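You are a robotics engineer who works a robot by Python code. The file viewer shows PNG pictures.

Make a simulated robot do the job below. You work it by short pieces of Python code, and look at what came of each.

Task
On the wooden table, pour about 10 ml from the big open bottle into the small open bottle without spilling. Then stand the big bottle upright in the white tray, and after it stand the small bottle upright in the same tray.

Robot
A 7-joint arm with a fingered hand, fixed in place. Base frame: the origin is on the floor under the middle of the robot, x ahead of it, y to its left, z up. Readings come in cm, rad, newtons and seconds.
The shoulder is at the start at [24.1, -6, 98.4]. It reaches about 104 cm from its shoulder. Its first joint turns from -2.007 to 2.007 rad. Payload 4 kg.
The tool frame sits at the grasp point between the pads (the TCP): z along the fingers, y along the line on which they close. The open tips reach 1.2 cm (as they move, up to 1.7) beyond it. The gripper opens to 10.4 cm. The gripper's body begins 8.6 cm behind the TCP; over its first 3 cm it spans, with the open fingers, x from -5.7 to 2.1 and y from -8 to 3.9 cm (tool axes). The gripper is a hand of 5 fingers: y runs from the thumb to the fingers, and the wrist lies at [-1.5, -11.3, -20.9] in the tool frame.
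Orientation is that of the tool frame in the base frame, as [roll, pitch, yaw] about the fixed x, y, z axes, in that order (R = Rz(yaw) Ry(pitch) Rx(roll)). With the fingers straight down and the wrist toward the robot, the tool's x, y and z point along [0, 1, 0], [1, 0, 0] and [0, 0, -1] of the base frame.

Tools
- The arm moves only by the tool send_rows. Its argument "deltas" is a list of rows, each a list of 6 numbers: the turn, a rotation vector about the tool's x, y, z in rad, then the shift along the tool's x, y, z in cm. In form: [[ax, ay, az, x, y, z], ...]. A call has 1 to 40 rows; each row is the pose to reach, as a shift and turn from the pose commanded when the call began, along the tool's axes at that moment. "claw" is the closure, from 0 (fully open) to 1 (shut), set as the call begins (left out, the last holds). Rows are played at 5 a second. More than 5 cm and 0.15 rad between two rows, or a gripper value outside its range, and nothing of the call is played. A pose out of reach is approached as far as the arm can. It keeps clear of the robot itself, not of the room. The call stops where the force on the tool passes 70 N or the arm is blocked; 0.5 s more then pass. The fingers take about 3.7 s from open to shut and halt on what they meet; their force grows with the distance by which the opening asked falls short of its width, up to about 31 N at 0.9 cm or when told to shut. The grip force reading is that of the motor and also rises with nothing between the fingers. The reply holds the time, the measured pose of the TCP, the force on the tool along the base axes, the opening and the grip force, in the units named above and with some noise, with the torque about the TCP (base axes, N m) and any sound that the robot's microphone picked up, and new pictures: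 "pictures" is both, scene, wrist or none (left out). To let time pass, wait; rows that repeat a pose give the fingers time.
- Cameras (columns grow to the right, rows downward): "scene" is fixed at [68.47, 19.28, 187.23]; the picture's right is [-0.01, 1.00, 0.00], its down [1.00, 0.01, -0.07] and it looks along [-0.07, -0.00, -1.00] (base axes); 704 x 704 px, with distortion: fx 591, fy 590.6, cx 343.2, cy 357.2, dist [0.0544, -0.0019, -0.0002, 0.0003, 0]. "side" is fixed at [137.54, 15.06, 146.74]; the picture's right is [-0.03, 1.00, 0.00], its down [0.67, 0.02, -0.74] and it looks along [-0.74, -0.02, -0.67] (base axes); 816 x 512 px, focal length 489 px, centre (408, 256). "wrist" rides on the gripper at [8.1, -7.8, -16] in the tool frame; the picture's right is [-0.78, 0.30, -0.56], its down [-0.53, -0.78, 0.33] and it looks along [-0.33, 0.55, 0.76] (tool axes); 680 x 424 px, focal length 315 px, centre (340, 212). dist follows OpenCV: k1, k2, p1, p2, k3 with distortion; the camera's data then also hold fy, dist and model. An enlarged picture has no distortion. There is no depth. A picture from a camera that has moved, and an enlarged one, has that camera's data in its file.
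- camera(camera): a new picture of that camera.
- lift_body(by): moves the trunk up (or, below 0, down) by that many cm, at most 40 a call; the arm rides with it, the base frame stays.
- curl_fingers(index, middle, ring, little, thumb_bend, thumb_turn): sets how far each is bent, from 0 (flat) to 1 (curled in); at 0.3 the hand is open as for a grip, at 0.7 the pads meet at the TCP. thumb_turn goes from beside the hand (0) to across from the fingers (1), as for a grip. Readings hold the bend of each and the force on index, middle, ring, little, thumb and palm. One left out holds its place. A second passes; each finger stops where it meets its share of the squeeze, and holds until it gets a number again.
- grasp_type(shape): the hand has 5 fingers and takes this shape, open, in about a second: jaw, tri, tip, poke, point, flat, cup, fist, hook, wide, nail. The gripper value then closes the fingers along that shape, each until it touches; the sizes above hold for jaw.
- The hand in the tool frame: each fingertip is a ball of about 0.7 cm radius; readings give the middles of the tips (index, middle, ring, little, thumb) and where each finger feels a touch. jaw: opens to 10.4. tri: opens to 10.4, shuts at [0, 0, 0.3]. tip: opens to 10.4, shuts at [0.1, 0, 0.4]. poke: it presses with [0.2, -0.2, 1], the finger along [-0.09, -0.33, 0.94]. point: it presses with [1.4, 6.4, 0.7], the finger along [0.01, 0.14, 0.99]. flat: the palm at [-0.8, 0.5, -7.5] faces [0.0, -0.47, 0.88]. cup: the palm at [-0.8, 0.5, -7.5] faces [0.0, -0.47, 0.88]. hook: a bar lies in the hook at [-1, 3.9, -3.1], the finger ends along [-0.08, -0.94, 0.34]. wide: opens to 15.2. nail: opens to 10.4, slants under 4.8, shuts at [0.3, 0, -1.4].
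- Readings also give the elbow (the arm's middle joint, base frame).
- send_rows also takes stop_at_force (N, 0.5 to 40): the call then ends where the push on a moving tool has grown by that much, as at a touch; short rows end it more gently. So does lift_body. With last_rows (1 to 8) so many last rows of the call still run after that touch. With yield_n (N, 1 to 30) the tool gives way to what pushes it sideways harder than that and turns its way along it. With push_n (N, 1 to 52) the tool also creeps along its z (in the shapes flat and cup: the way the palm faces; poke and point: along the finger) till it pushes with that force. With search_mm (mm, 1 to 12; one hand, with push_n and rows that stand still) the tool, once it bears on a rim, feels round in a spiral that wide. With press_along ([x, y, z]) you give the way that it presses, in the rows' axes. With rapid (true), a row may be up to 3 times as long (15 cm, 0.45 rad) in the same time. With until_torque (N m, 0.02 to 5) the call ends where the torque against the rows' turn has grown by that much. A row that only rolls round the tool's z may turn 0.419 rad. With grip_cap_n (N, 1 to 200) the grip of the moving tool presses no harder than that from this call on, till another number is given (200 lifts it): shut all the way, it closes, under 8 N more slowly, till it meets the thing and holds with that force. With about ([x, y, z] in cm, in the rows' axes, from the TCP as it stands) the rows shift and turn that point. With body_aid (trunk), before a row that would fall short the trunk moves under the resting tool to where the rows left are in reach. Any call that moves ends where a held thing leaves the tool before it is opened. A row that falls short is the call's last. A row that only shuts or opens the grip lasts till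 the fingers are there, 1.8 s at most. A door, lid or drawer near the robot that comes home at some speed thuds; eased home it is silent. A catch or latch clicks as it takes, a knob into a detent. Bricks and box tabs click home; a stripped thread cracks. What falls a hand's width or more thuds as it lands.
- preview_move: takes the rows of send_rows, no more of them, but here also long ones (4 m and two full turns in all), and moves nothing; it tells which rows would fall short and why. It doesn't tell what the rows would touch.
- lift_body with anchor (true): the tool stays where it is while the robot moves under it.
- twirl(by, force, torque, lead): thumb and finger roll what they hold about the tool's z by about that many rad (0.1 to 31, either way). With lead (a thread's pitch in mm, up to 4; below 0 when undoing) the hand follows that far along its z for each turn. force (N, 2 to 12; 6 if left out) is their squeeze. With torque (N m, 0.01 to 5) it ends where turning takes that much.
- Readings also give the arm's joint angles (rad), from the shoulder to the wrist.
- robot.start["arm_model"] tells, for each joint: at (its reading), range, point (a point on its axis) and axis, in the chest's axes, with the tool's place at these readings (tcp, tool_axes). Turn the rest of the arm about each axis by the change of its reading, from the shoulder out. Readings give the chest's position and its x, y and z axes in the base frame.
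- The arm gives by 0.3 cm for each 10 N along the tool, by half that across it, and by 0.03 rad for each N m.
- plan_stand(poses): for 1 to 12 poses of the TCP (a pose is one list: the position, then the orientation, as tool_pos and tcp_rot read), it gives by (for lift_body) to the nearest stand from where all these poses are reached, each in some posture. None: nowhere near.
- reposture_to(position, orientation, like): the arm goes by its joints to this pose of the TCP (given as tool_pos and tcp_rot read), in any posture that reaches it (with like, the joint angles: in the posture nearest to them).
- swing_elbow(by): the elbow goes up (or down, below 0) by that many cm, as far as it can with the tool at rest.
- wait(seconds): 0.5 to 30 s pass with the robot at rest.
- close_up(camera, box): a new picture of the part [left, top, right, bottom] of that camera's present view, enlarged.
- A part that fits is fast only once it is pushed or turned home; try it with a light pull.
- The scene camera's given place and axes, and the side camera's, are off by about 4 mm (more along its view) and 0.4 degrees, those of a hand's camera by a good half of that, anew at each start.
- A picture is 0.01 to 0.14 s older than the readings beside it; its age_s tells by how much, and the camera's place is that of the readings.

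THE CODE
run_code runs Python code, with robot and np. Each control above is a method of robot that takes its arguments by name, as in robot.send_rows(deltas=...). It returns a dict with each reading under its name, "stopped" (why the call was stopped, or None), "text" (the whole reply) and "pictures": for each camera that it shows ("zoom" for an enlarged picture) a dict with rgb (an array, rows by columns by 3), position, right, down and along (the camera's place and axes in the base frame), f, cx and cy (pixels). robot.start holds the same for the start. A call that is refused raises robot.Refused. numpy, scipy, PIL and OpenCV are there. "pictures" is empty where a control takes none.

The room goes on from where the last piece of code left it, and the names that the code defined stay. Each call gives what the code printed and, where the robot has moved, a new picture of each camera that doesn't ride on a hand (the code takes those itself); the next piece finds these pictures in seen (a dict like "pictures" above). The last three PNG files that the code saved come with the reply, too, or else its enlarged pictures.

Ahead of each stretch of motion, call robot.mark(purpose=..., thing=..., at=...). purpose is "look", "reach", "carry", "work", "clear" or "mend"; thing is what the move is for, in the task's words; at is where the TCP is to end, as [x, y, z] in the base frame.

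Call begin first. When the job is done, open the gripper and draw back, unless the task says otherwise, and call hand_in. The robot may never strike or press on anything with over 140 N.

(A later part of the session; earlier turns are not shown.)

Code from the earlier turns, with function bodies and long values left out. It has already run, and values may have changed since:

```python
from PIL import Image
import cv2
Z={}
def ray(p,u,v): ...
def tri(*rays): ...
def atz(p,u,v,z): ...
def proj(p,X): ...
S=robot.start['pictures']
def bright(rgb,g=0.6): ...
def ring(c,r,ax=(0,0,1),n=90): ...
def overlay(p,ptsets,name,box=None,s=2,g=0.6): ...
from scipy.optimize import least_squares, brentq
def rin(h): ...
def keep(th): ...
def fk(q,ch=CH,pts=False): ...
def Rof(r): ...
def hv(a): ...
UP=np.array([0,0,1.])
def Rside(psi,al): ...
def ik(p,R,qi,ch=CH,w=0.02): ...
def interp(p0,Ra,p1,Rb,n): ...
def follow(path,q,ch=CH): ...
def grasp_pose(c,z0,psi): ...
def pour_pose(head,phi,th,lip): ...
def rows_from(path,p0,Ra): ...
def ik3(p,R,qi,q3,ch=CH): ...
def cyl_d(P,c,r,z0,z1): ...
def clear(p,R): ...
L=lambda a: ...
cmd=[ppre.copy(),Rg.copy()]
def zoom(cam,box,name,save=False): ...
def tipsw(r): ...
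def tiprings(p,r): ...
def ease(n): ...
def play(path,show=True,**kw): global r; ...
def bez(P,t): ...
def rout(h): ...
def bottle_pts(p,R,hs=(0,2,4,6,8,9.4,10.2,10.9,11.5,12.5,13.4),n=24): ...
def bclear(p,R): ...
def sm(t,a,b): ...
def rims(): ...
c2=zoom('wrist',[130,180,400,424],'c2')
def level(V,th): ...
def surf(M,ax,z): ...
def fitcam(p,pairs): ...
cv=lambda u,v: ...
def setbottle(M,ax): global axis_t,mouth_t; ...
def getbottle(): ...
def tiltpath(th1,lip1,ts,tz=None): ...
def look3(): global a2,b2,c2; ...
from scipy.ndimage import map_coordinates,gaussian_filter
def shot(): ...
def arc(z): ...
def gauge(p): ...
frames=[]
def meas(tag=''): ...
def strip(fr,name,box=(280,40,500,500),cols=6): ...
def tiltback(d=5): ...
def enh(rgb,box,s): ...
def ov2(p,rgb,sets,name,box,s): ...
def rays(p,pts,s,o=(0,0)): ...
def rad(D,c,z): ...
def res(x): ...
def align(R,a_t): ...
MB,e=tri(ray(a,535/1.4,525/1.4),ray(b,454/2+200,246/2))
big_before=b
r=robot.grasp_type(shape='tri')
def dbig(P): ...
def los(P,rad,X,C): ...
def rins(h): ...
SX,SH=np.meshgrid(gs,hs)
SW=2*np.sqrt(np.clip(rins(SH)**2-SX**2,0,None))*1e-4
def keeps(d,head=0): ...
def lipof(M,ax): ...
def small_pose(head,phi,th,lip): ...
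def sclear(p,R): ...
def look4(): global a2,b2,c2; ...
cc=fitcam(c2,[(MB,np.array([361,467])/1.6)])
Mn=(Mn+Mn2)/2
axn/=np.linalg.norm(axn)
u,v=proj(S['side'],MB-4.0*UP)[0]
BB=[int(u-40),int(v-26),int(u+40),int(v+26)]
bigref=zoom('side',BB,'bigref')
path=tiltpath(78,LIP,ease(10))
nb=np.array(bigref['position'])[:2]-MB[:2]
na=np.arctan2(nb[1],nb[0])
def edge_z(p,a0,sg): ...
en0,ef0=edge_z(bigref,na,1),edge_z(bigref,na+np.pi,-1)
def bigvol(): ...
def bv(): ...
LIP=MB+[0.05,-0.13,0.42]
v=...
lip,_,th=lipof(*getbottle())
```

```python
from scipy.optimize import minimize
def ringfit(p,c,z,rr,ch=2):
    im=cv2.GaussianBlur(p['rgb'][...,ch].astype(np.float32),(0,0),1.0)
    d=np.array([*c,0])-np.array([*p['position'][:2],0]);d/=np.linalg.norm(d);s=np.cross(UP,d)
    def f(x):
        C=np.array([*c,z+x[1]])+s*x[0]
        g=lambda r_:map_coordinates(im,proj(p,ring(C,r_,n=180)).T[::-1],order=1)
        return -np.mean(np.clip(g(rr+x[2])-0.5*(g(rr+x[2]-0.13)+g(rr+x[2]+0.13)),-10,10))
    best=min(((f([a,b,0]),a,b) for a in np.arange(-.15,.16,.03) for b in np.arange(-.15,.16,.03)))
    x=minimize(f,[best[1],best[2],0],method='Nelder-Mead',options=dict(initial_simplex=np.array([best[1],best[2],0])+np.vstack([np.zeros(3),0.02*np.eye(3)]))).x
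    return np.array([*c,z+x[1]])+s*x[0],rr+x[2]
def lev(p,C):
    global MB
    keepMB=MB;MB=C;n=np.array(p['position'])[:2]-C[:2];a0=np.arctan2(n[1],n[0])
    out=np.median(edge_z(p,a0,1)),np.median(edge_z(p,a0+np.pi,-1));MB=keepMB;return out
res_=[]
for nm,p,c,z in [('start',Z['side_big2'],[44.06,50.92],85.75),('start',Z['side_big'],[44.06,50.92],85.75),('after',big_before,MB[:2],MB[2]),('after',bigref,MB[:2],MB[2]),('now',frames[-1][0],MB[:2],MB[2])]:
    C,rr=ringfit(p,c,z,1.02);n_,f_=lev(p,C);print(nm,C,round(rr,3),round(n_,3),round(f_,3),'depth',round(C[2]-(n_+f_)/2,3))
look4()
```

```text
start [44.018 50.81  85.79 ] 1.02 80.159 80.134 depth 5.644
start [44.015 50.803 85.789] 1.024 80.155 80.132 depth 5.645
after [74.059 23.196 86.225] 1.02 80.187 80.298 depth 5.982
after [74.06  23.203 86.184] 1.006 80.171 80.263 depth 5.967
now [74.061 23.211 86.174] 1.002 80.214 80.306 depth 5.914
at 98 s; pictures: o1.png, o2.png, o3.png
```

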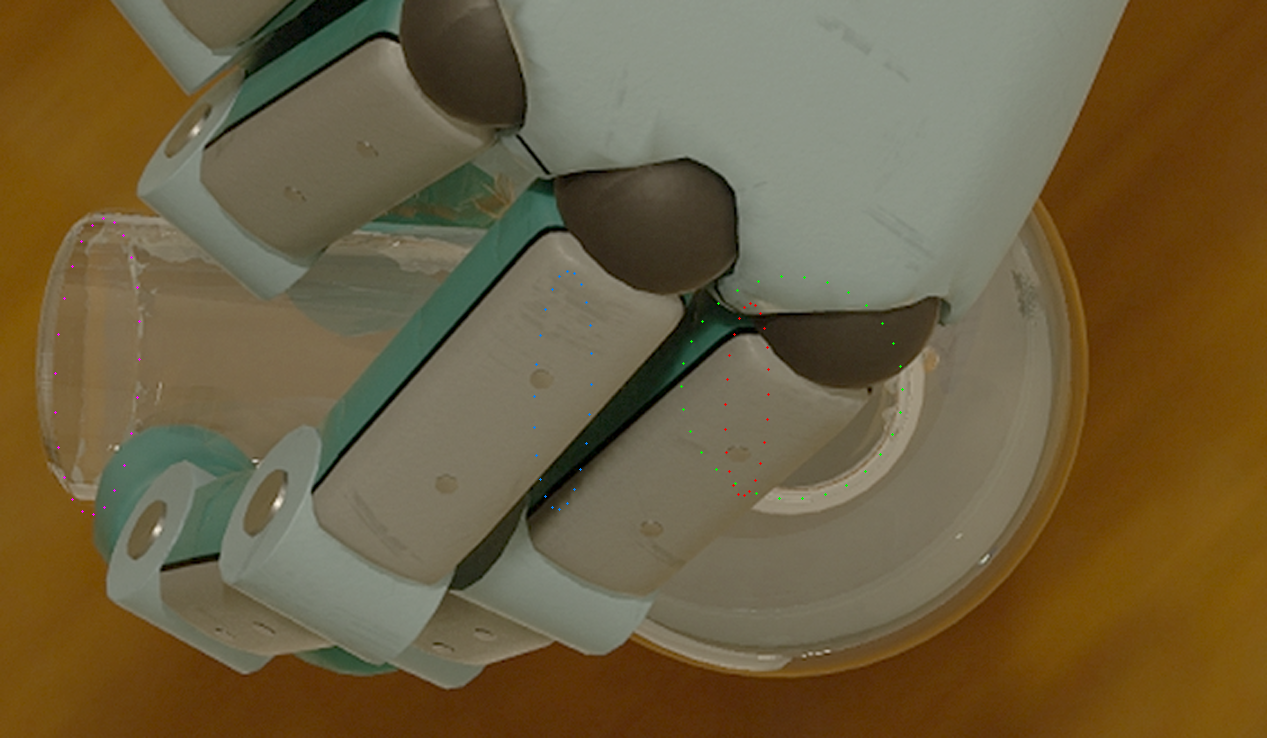

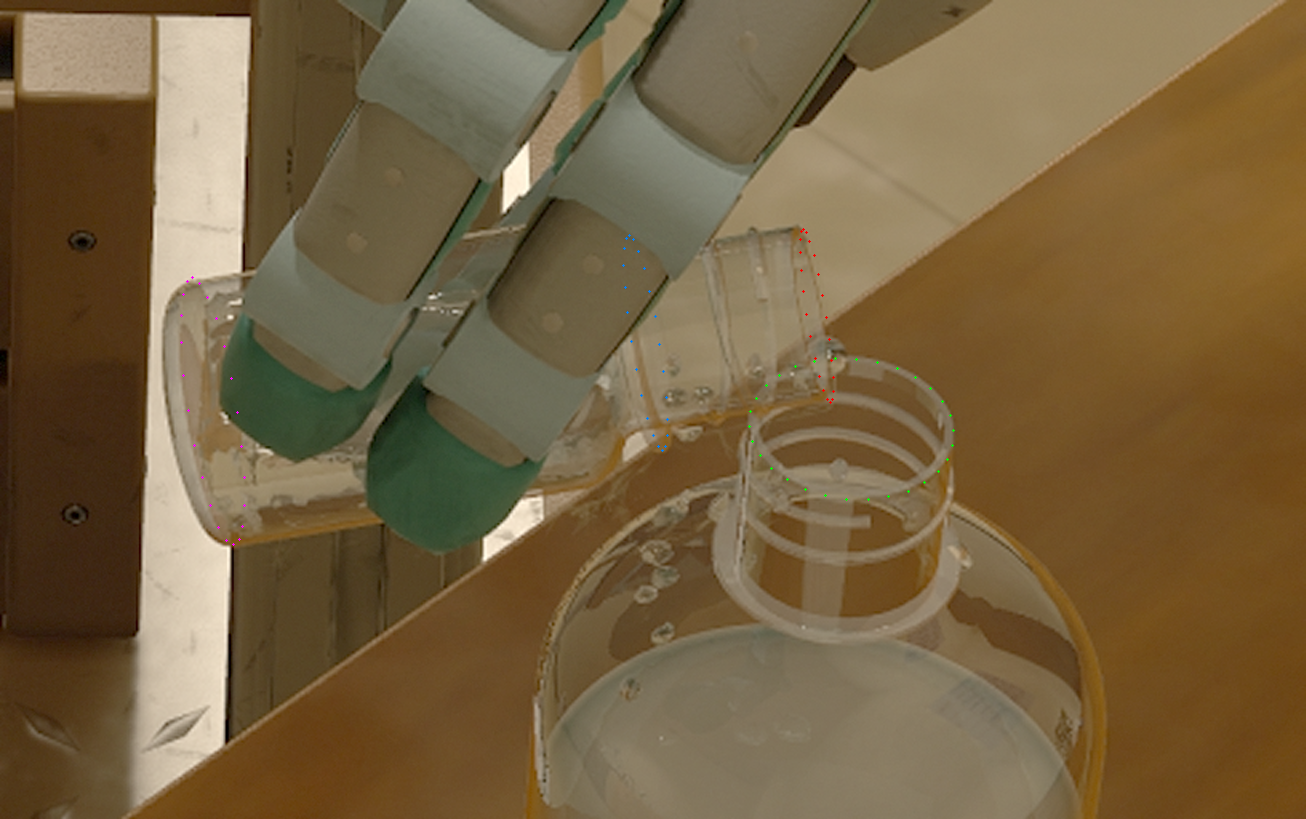

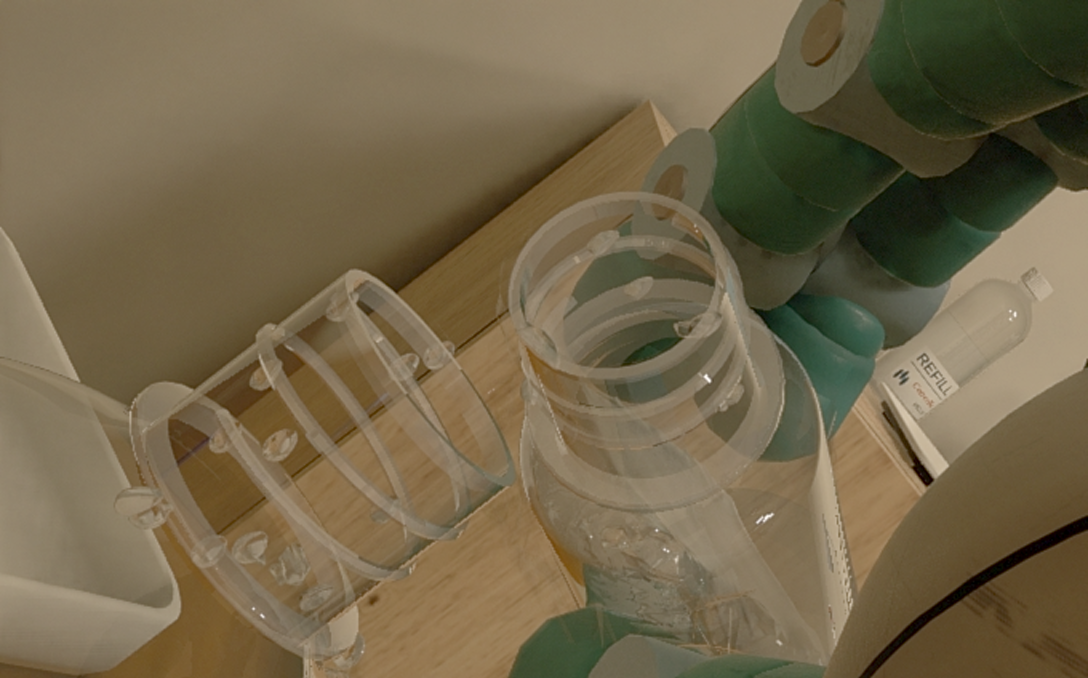

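```python
u,v=proj(S['side'],MB-7.5*UP)[0];bn=zoom('side',[u-58,v-36,u+58,v+40],'bn')
def unwrap(p,C,rr=3.15,zr=(-14,-4.5)):
    n=np.array(p['position'])[:2]-C[:2];a0=np.arctan2(n[1],n[0])
    A,Zz=np.meshgrid(a0+np.radians(np.arange(-60,60,0.25)),C[2]+np.arange(zr[1],zr[0],-0.01))
    uv=proj(p,np.c_[C[0]+rr*np.cos(A).ravel(),C[1]+rr*np.sin(A).ravel(),Zz.ravel()]).astype(np.float32)
    return cv2.remap(bright(p['rgb']),uv[:,0].reshape(A.shape),uv[:,1].reshape(A.shape),cv2.INTER_CUBIC)
U0=unwrap(Z['side_big2'],np.array([44.018,50.81,85.79]));U1=unwrap(bn,np.array([74.06,23.2,86.2]))
im=np.ascontiguousarray(np.hstack([U0,U1]))
for y in range(0,950,50): cv2.line(im,(470,y),(490,y),(255,0,0),1);cv2.putText(im,'%.1f'%(4.5+y/100),(492,y+4),0,0.35,(255,0,0),1)
Image.fromarray(im).save('o1.png');overlay(bn,[],'o2',[200,0,620,512],2)
```

```text
at 98 s; pictures: o1.png, o2.png
```

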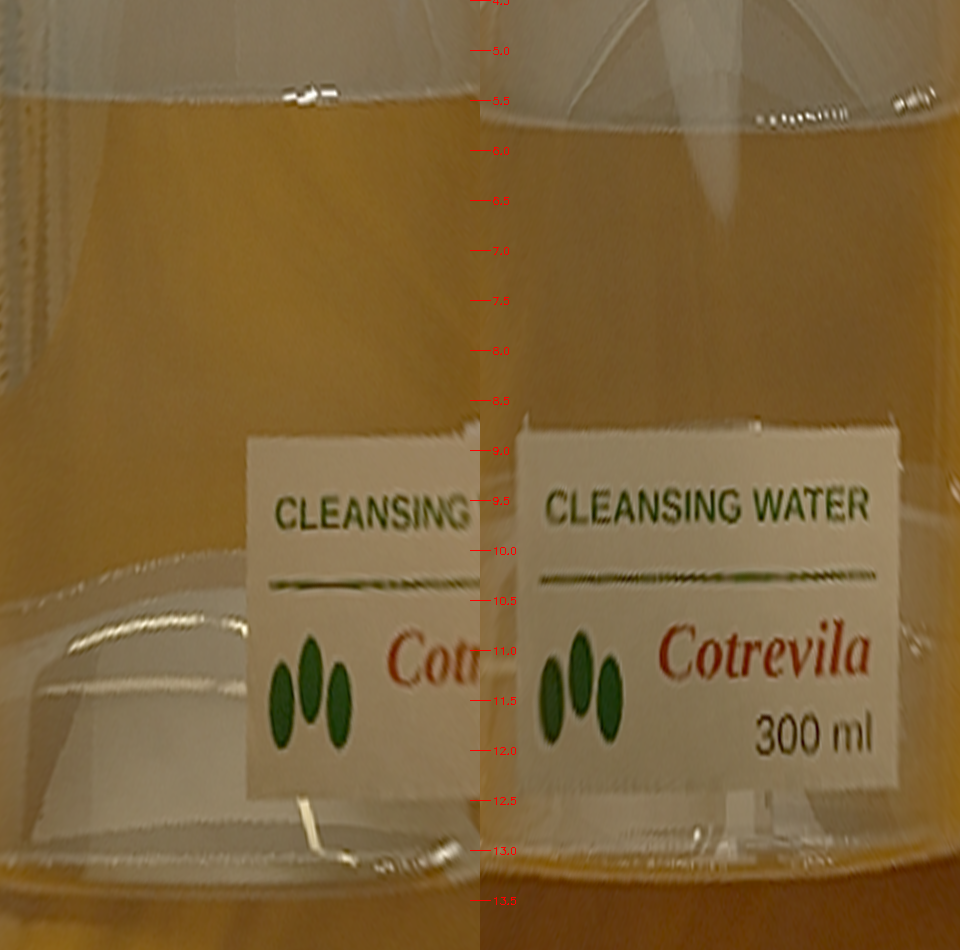

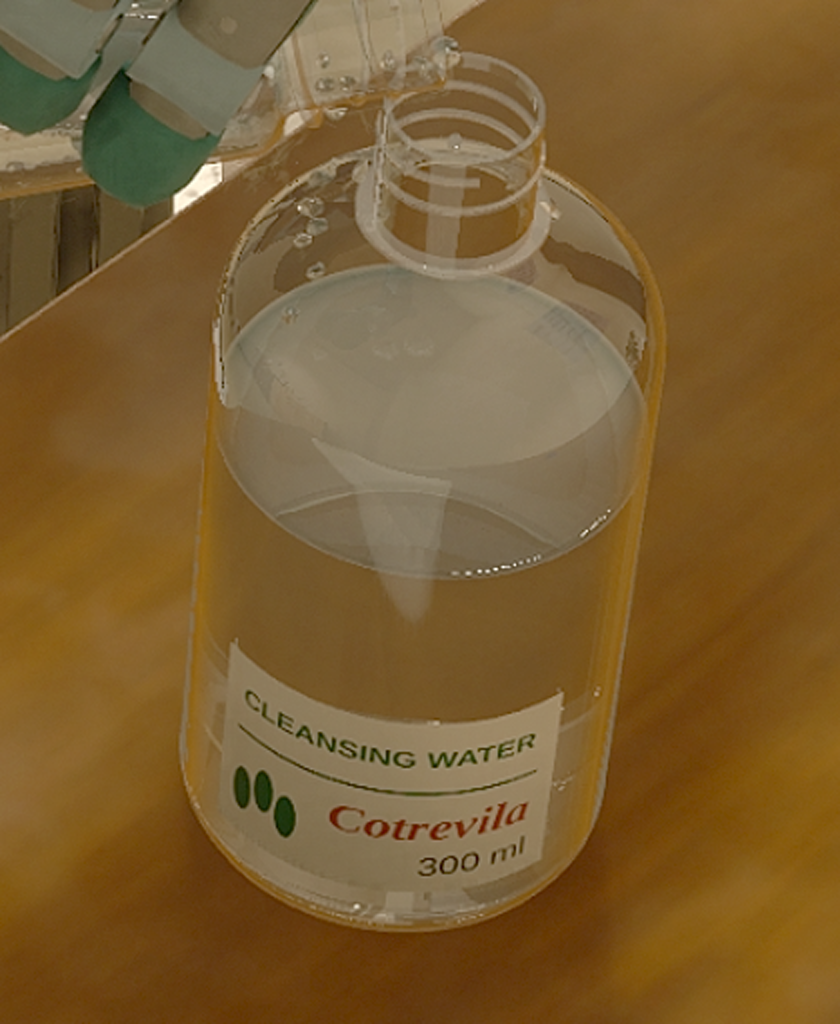

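```python
LIP=MB+[0.06,-0.12,0.42]
pa=tiltpath(83.5,LIP,1-(1-np.linspace(0,1,13)[1:])**1.7)
pb=[tiltpath(83.5-9.5*t,LIP+[0,0,0.35*t],[1.0])[0] for t in (0.15,0.4,0.65,0.85,1.0)]
path=pa+[pa[-1]]*14+pb
play(path,show=False);print(r['finger forces'])
frames.clear();bv();bv();bv()
strip(frames[-8:],'o1',box=(230,0,600,480),cols=4)
```

```text
[3.5, 4.4, 0.1, 0.0, 8.0, 0.0]
t 104.4 tilt 74.0 ml 0.68 (0.77 0.60) spread 0.006
t 104.4 tilt 74.0 ml 0.69 (0.77 0.62) spread 0.005
t 104.4 tilt 74.0 ml 0.69 (0.76 0.61) spread 0.006
at 106 s; pictures: scene, side, o1.png
```

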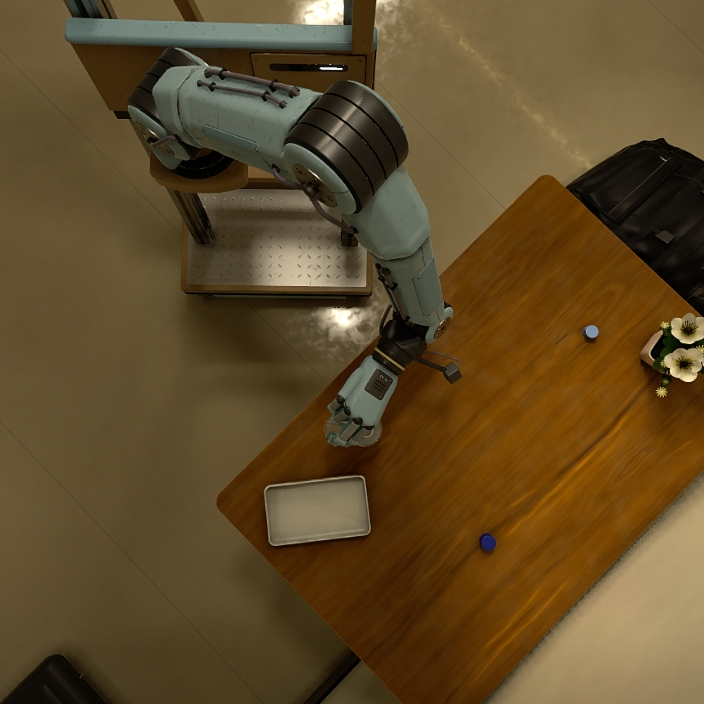

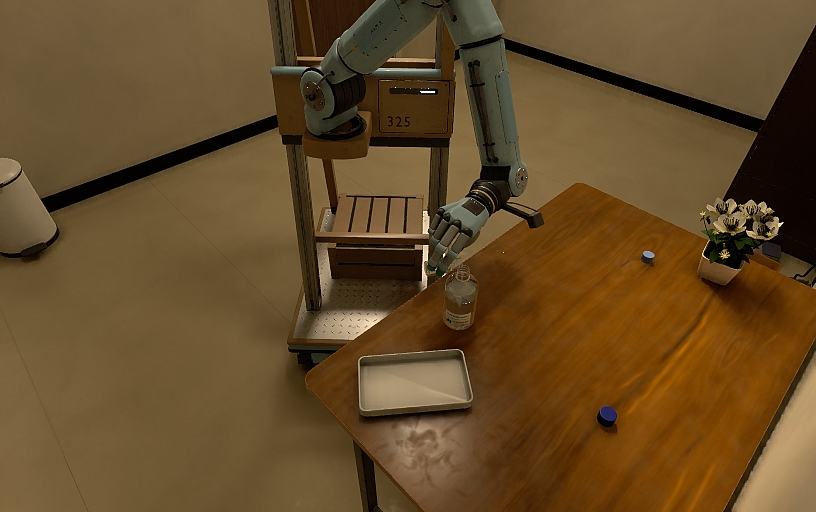

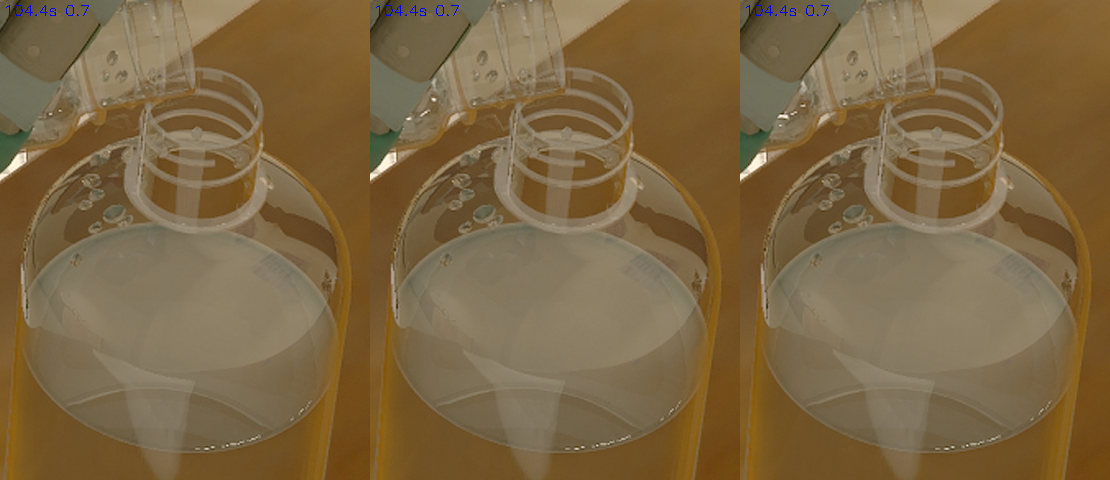

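```python
c75=c2
look4()
c74=c2
def levels(V,th):
    zz=(SH-6.6)*np.cos(th)-SX*np.sin(th)
    return brentq(lambda z:SW[zz<z].sum()-V,-8,2,xtol=1e-3)
def surfs(M,ax,V):
    d=np.array([ax[0],ax[1],0]);d/=np.linalg.norm(d);s=np.cross(UP,d);th=np.arccos(ax[2]);dn=d*np.cos(th)-UP*np.sin(th);z=levels(V,th)
    P=[]
    for h in np.arange(0.21,6.6,0.2):
        x=((h-6.6)*np.cos(th)-z)/np.sin(th);rr=float(rins(np.array(h)))
        if abs(x)<rr:
            for sg in ((1,-1) if h>0.3 else np.linspace(-1,1,9)):P.append(M+ax*(h-6.6)+dn*x+sg*s*np.sqrt(rr*rr-x*x))
    return np.array(P)
M,ax=getbottle()
cz=zoom('wrist',[295,215,385,315],'cz')
uvm=proj(cz,np.array(cz['position'])+16*ray(c74,625/1.6,286/1.6)[1])[0]
cf=fitcam(cz,[(M,uvm)])
ov2(cf,cz['rgb'],[],'o1',[150,0,530,424],2.6)
ov2(cf,cz['rgb'],[surfs(M,ax,10),surfs(M,ax,12.4),ring(M,.91,ax,24),ring(M-1.8*ax,1.13,ax,24)],'o3',[150,0,530,424],2.6)
```

```text
cam fit [ 0.526  0.371 -0.209  0.001  0.     0.003] [-0.027 -0.018]
at 106 s; pictures: o2.png, o1.png, o3.png
```

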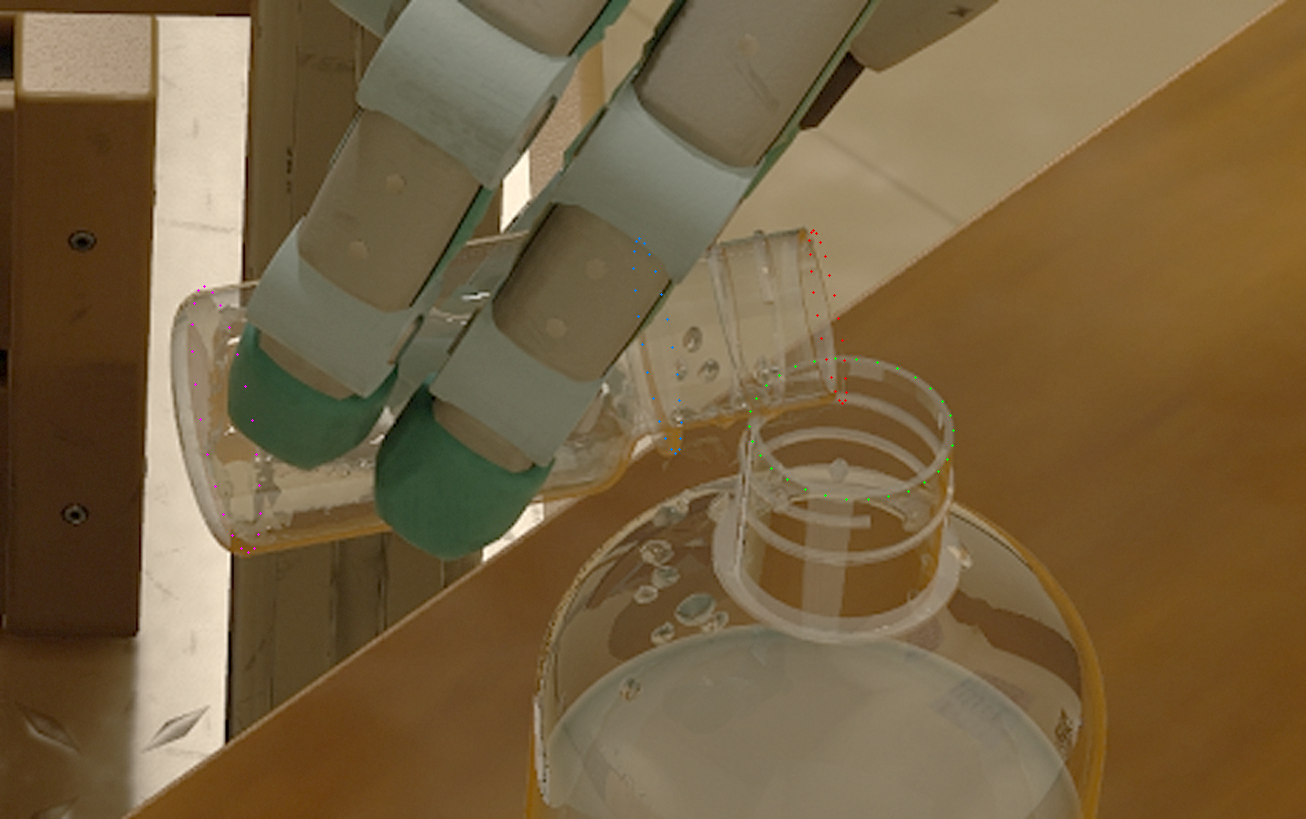

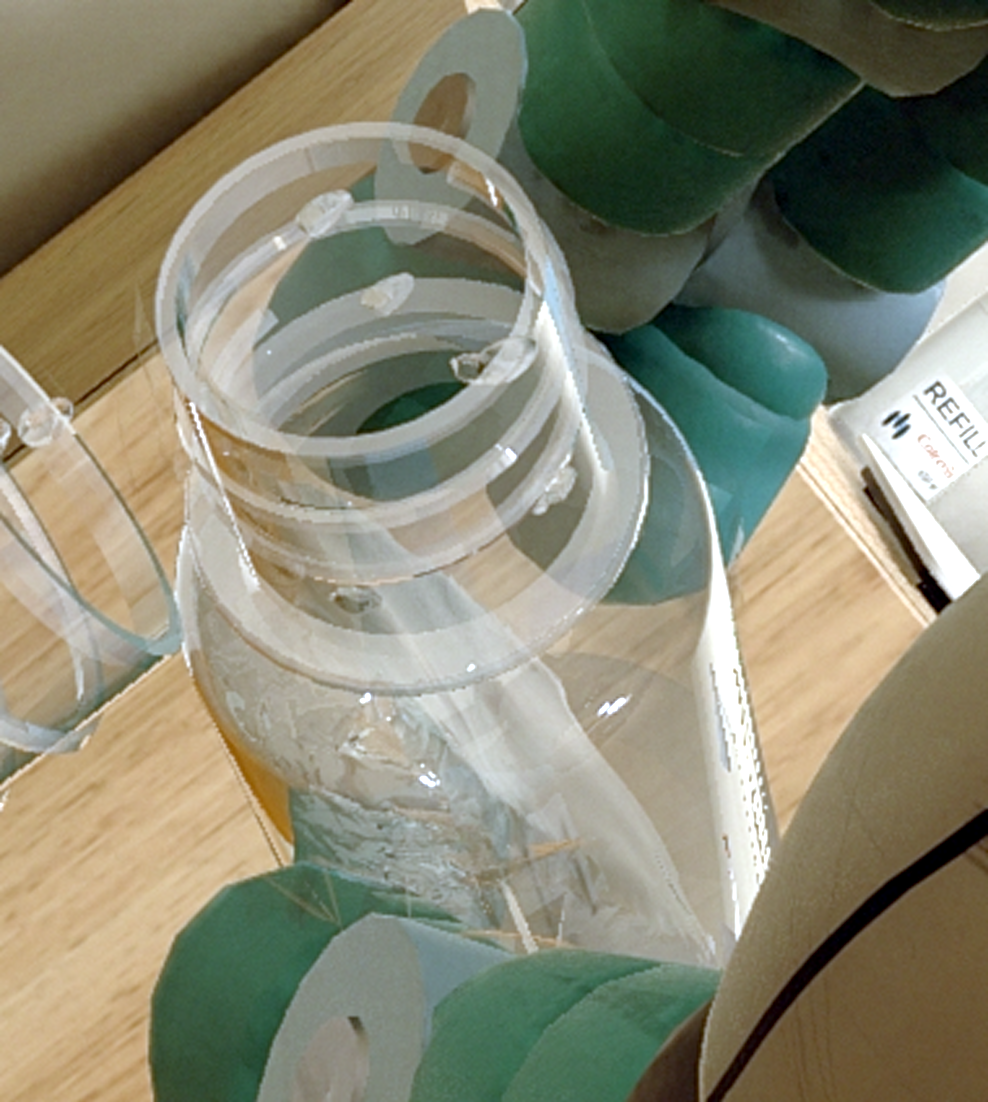

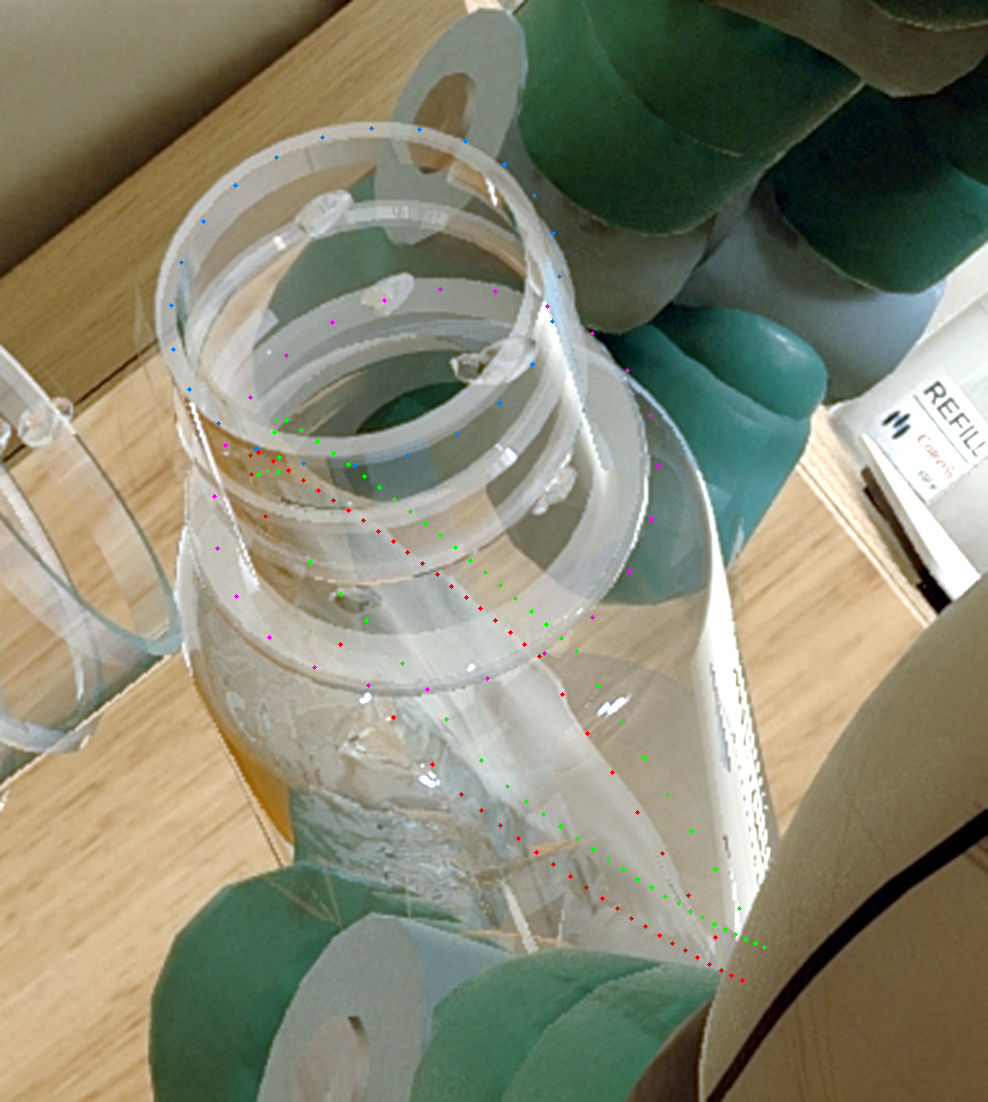

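```python
Mc,axc=getbottle();lipc,dc,thc=lipof(Mc,axc)
for nm,p,th in [('o1',cc,67.5),('o2',c75,75.0),('o3',c74,74.0)]:
    axx=dc*np.sin(np.radians(th))+UP*np.cos(np.radians(th))
    o,d=ray(p,619/1.6,286/1.6);dist=np.linalg.norm(Mc-cf['position'])
    Mx=o+d*dist
    ov2(p,p['rgb'],[surfs(Mx,axx,10),surfs(Mx,axx,12.4),ring(Mx,.91,axx,24),ring(Mx-1.8*axx,1.13,axx,24),ring(Mx-6.4*axx,1.42,axx,36)],nm,[290,105,560,424],3.4)
```

```text
at 106 s; pictures: o1.png, o2.png, o3.png
```

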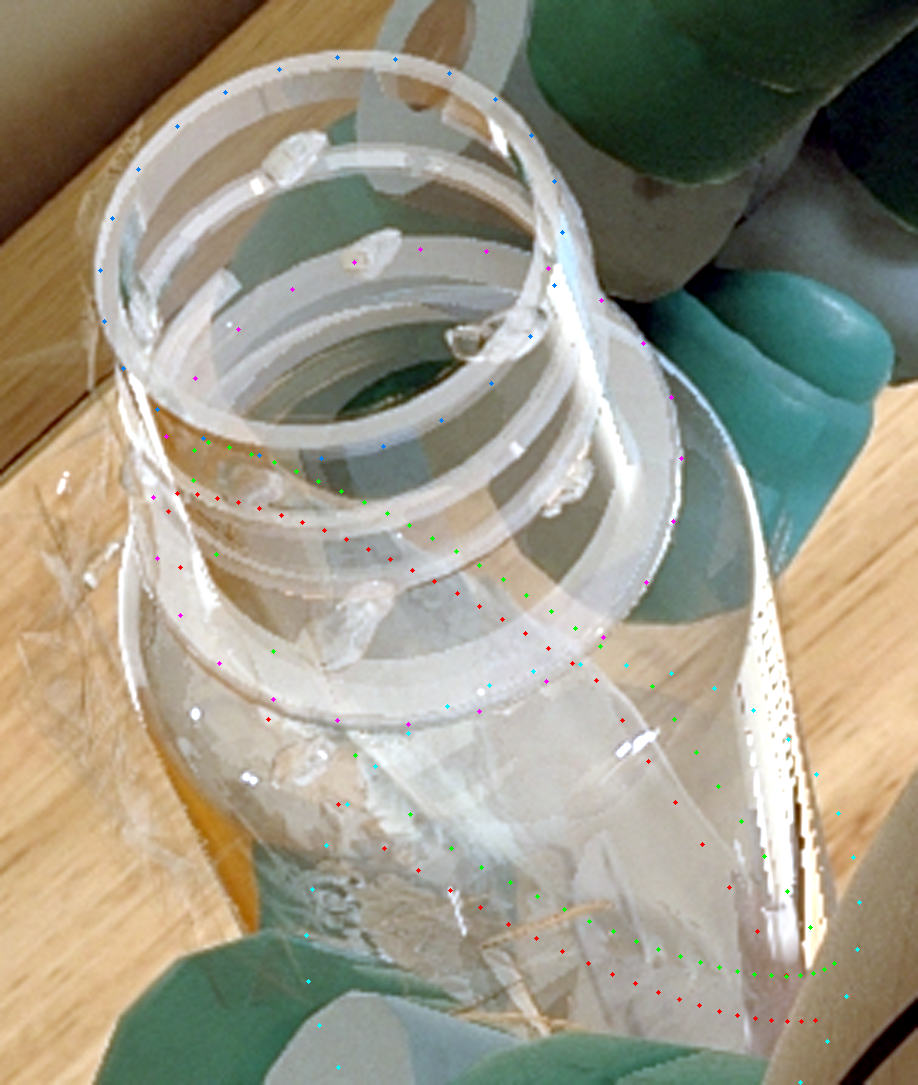

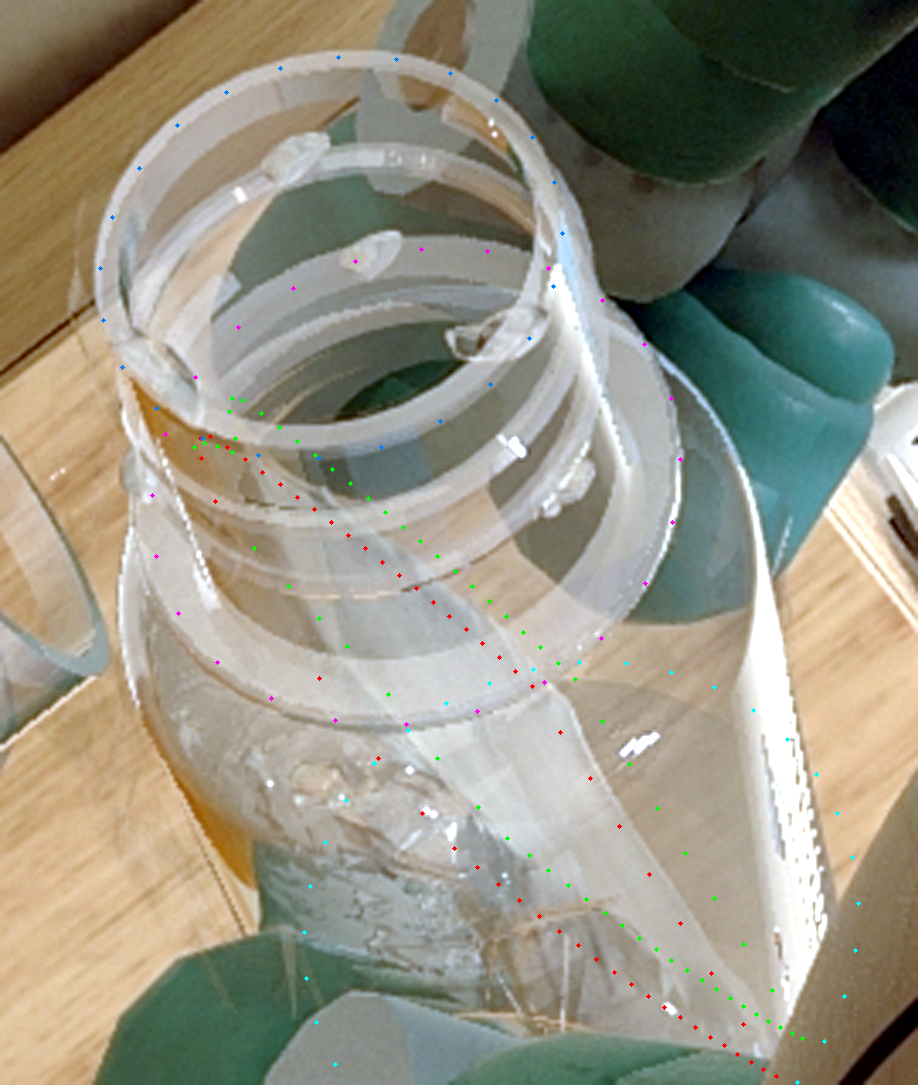

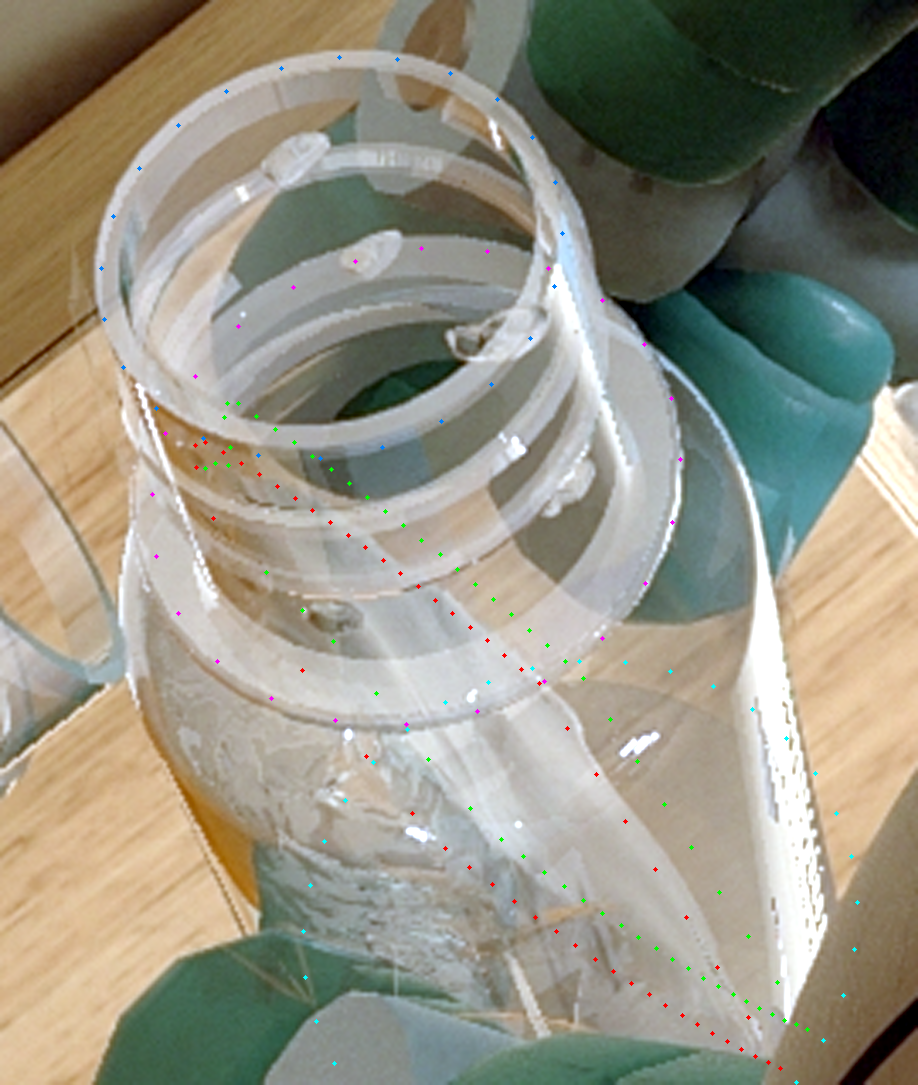

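```python
LIP=MB+[0.08,-0.05,0.40]
pa=tiltpath(84.7,LIP,1-(1-np.linspace(0,1,14)[1:])**1.7)
pb=[tiltpath(84.7-10.7*t,LIP+[0,0,0.38*t],[1.0])[0] for t in (0.15,0.4,0.65,0.85,1.0)]
print(sclear(*pa[-1]),sclear(*pb[-1]))
play(pa+[pa[-1]]*13+pb,show=False);print(r['finger forces'])
look4();bv()
p=c2;axx=getbottle()[1];o,d=ray(p,619/1.6,286/1.6);Mx=o+d*dist
ov2(p,p['rgb'],[surfs(Mx,axx,10),surfs(Mx,axx,12.4),ring(Mx,.91,axx,24),ring(Mx-1.8*axx,1.13,axx,24),ring(Mx-6.4*axx,1.42,axx,36)],'o1',[290,105,560,424],3.4)
```

```text
(0.27, 2.13) (0.39, 1.85)
[3.5, 4.4, 0.0, 0.1, 7.9, 0.0]
t 112.3 tilt 74.0 ml 1.63 (1.70 1.55) spread 0.005
at 113 s; pictures: scene, side, o2.png, o3.png, o1.png
```

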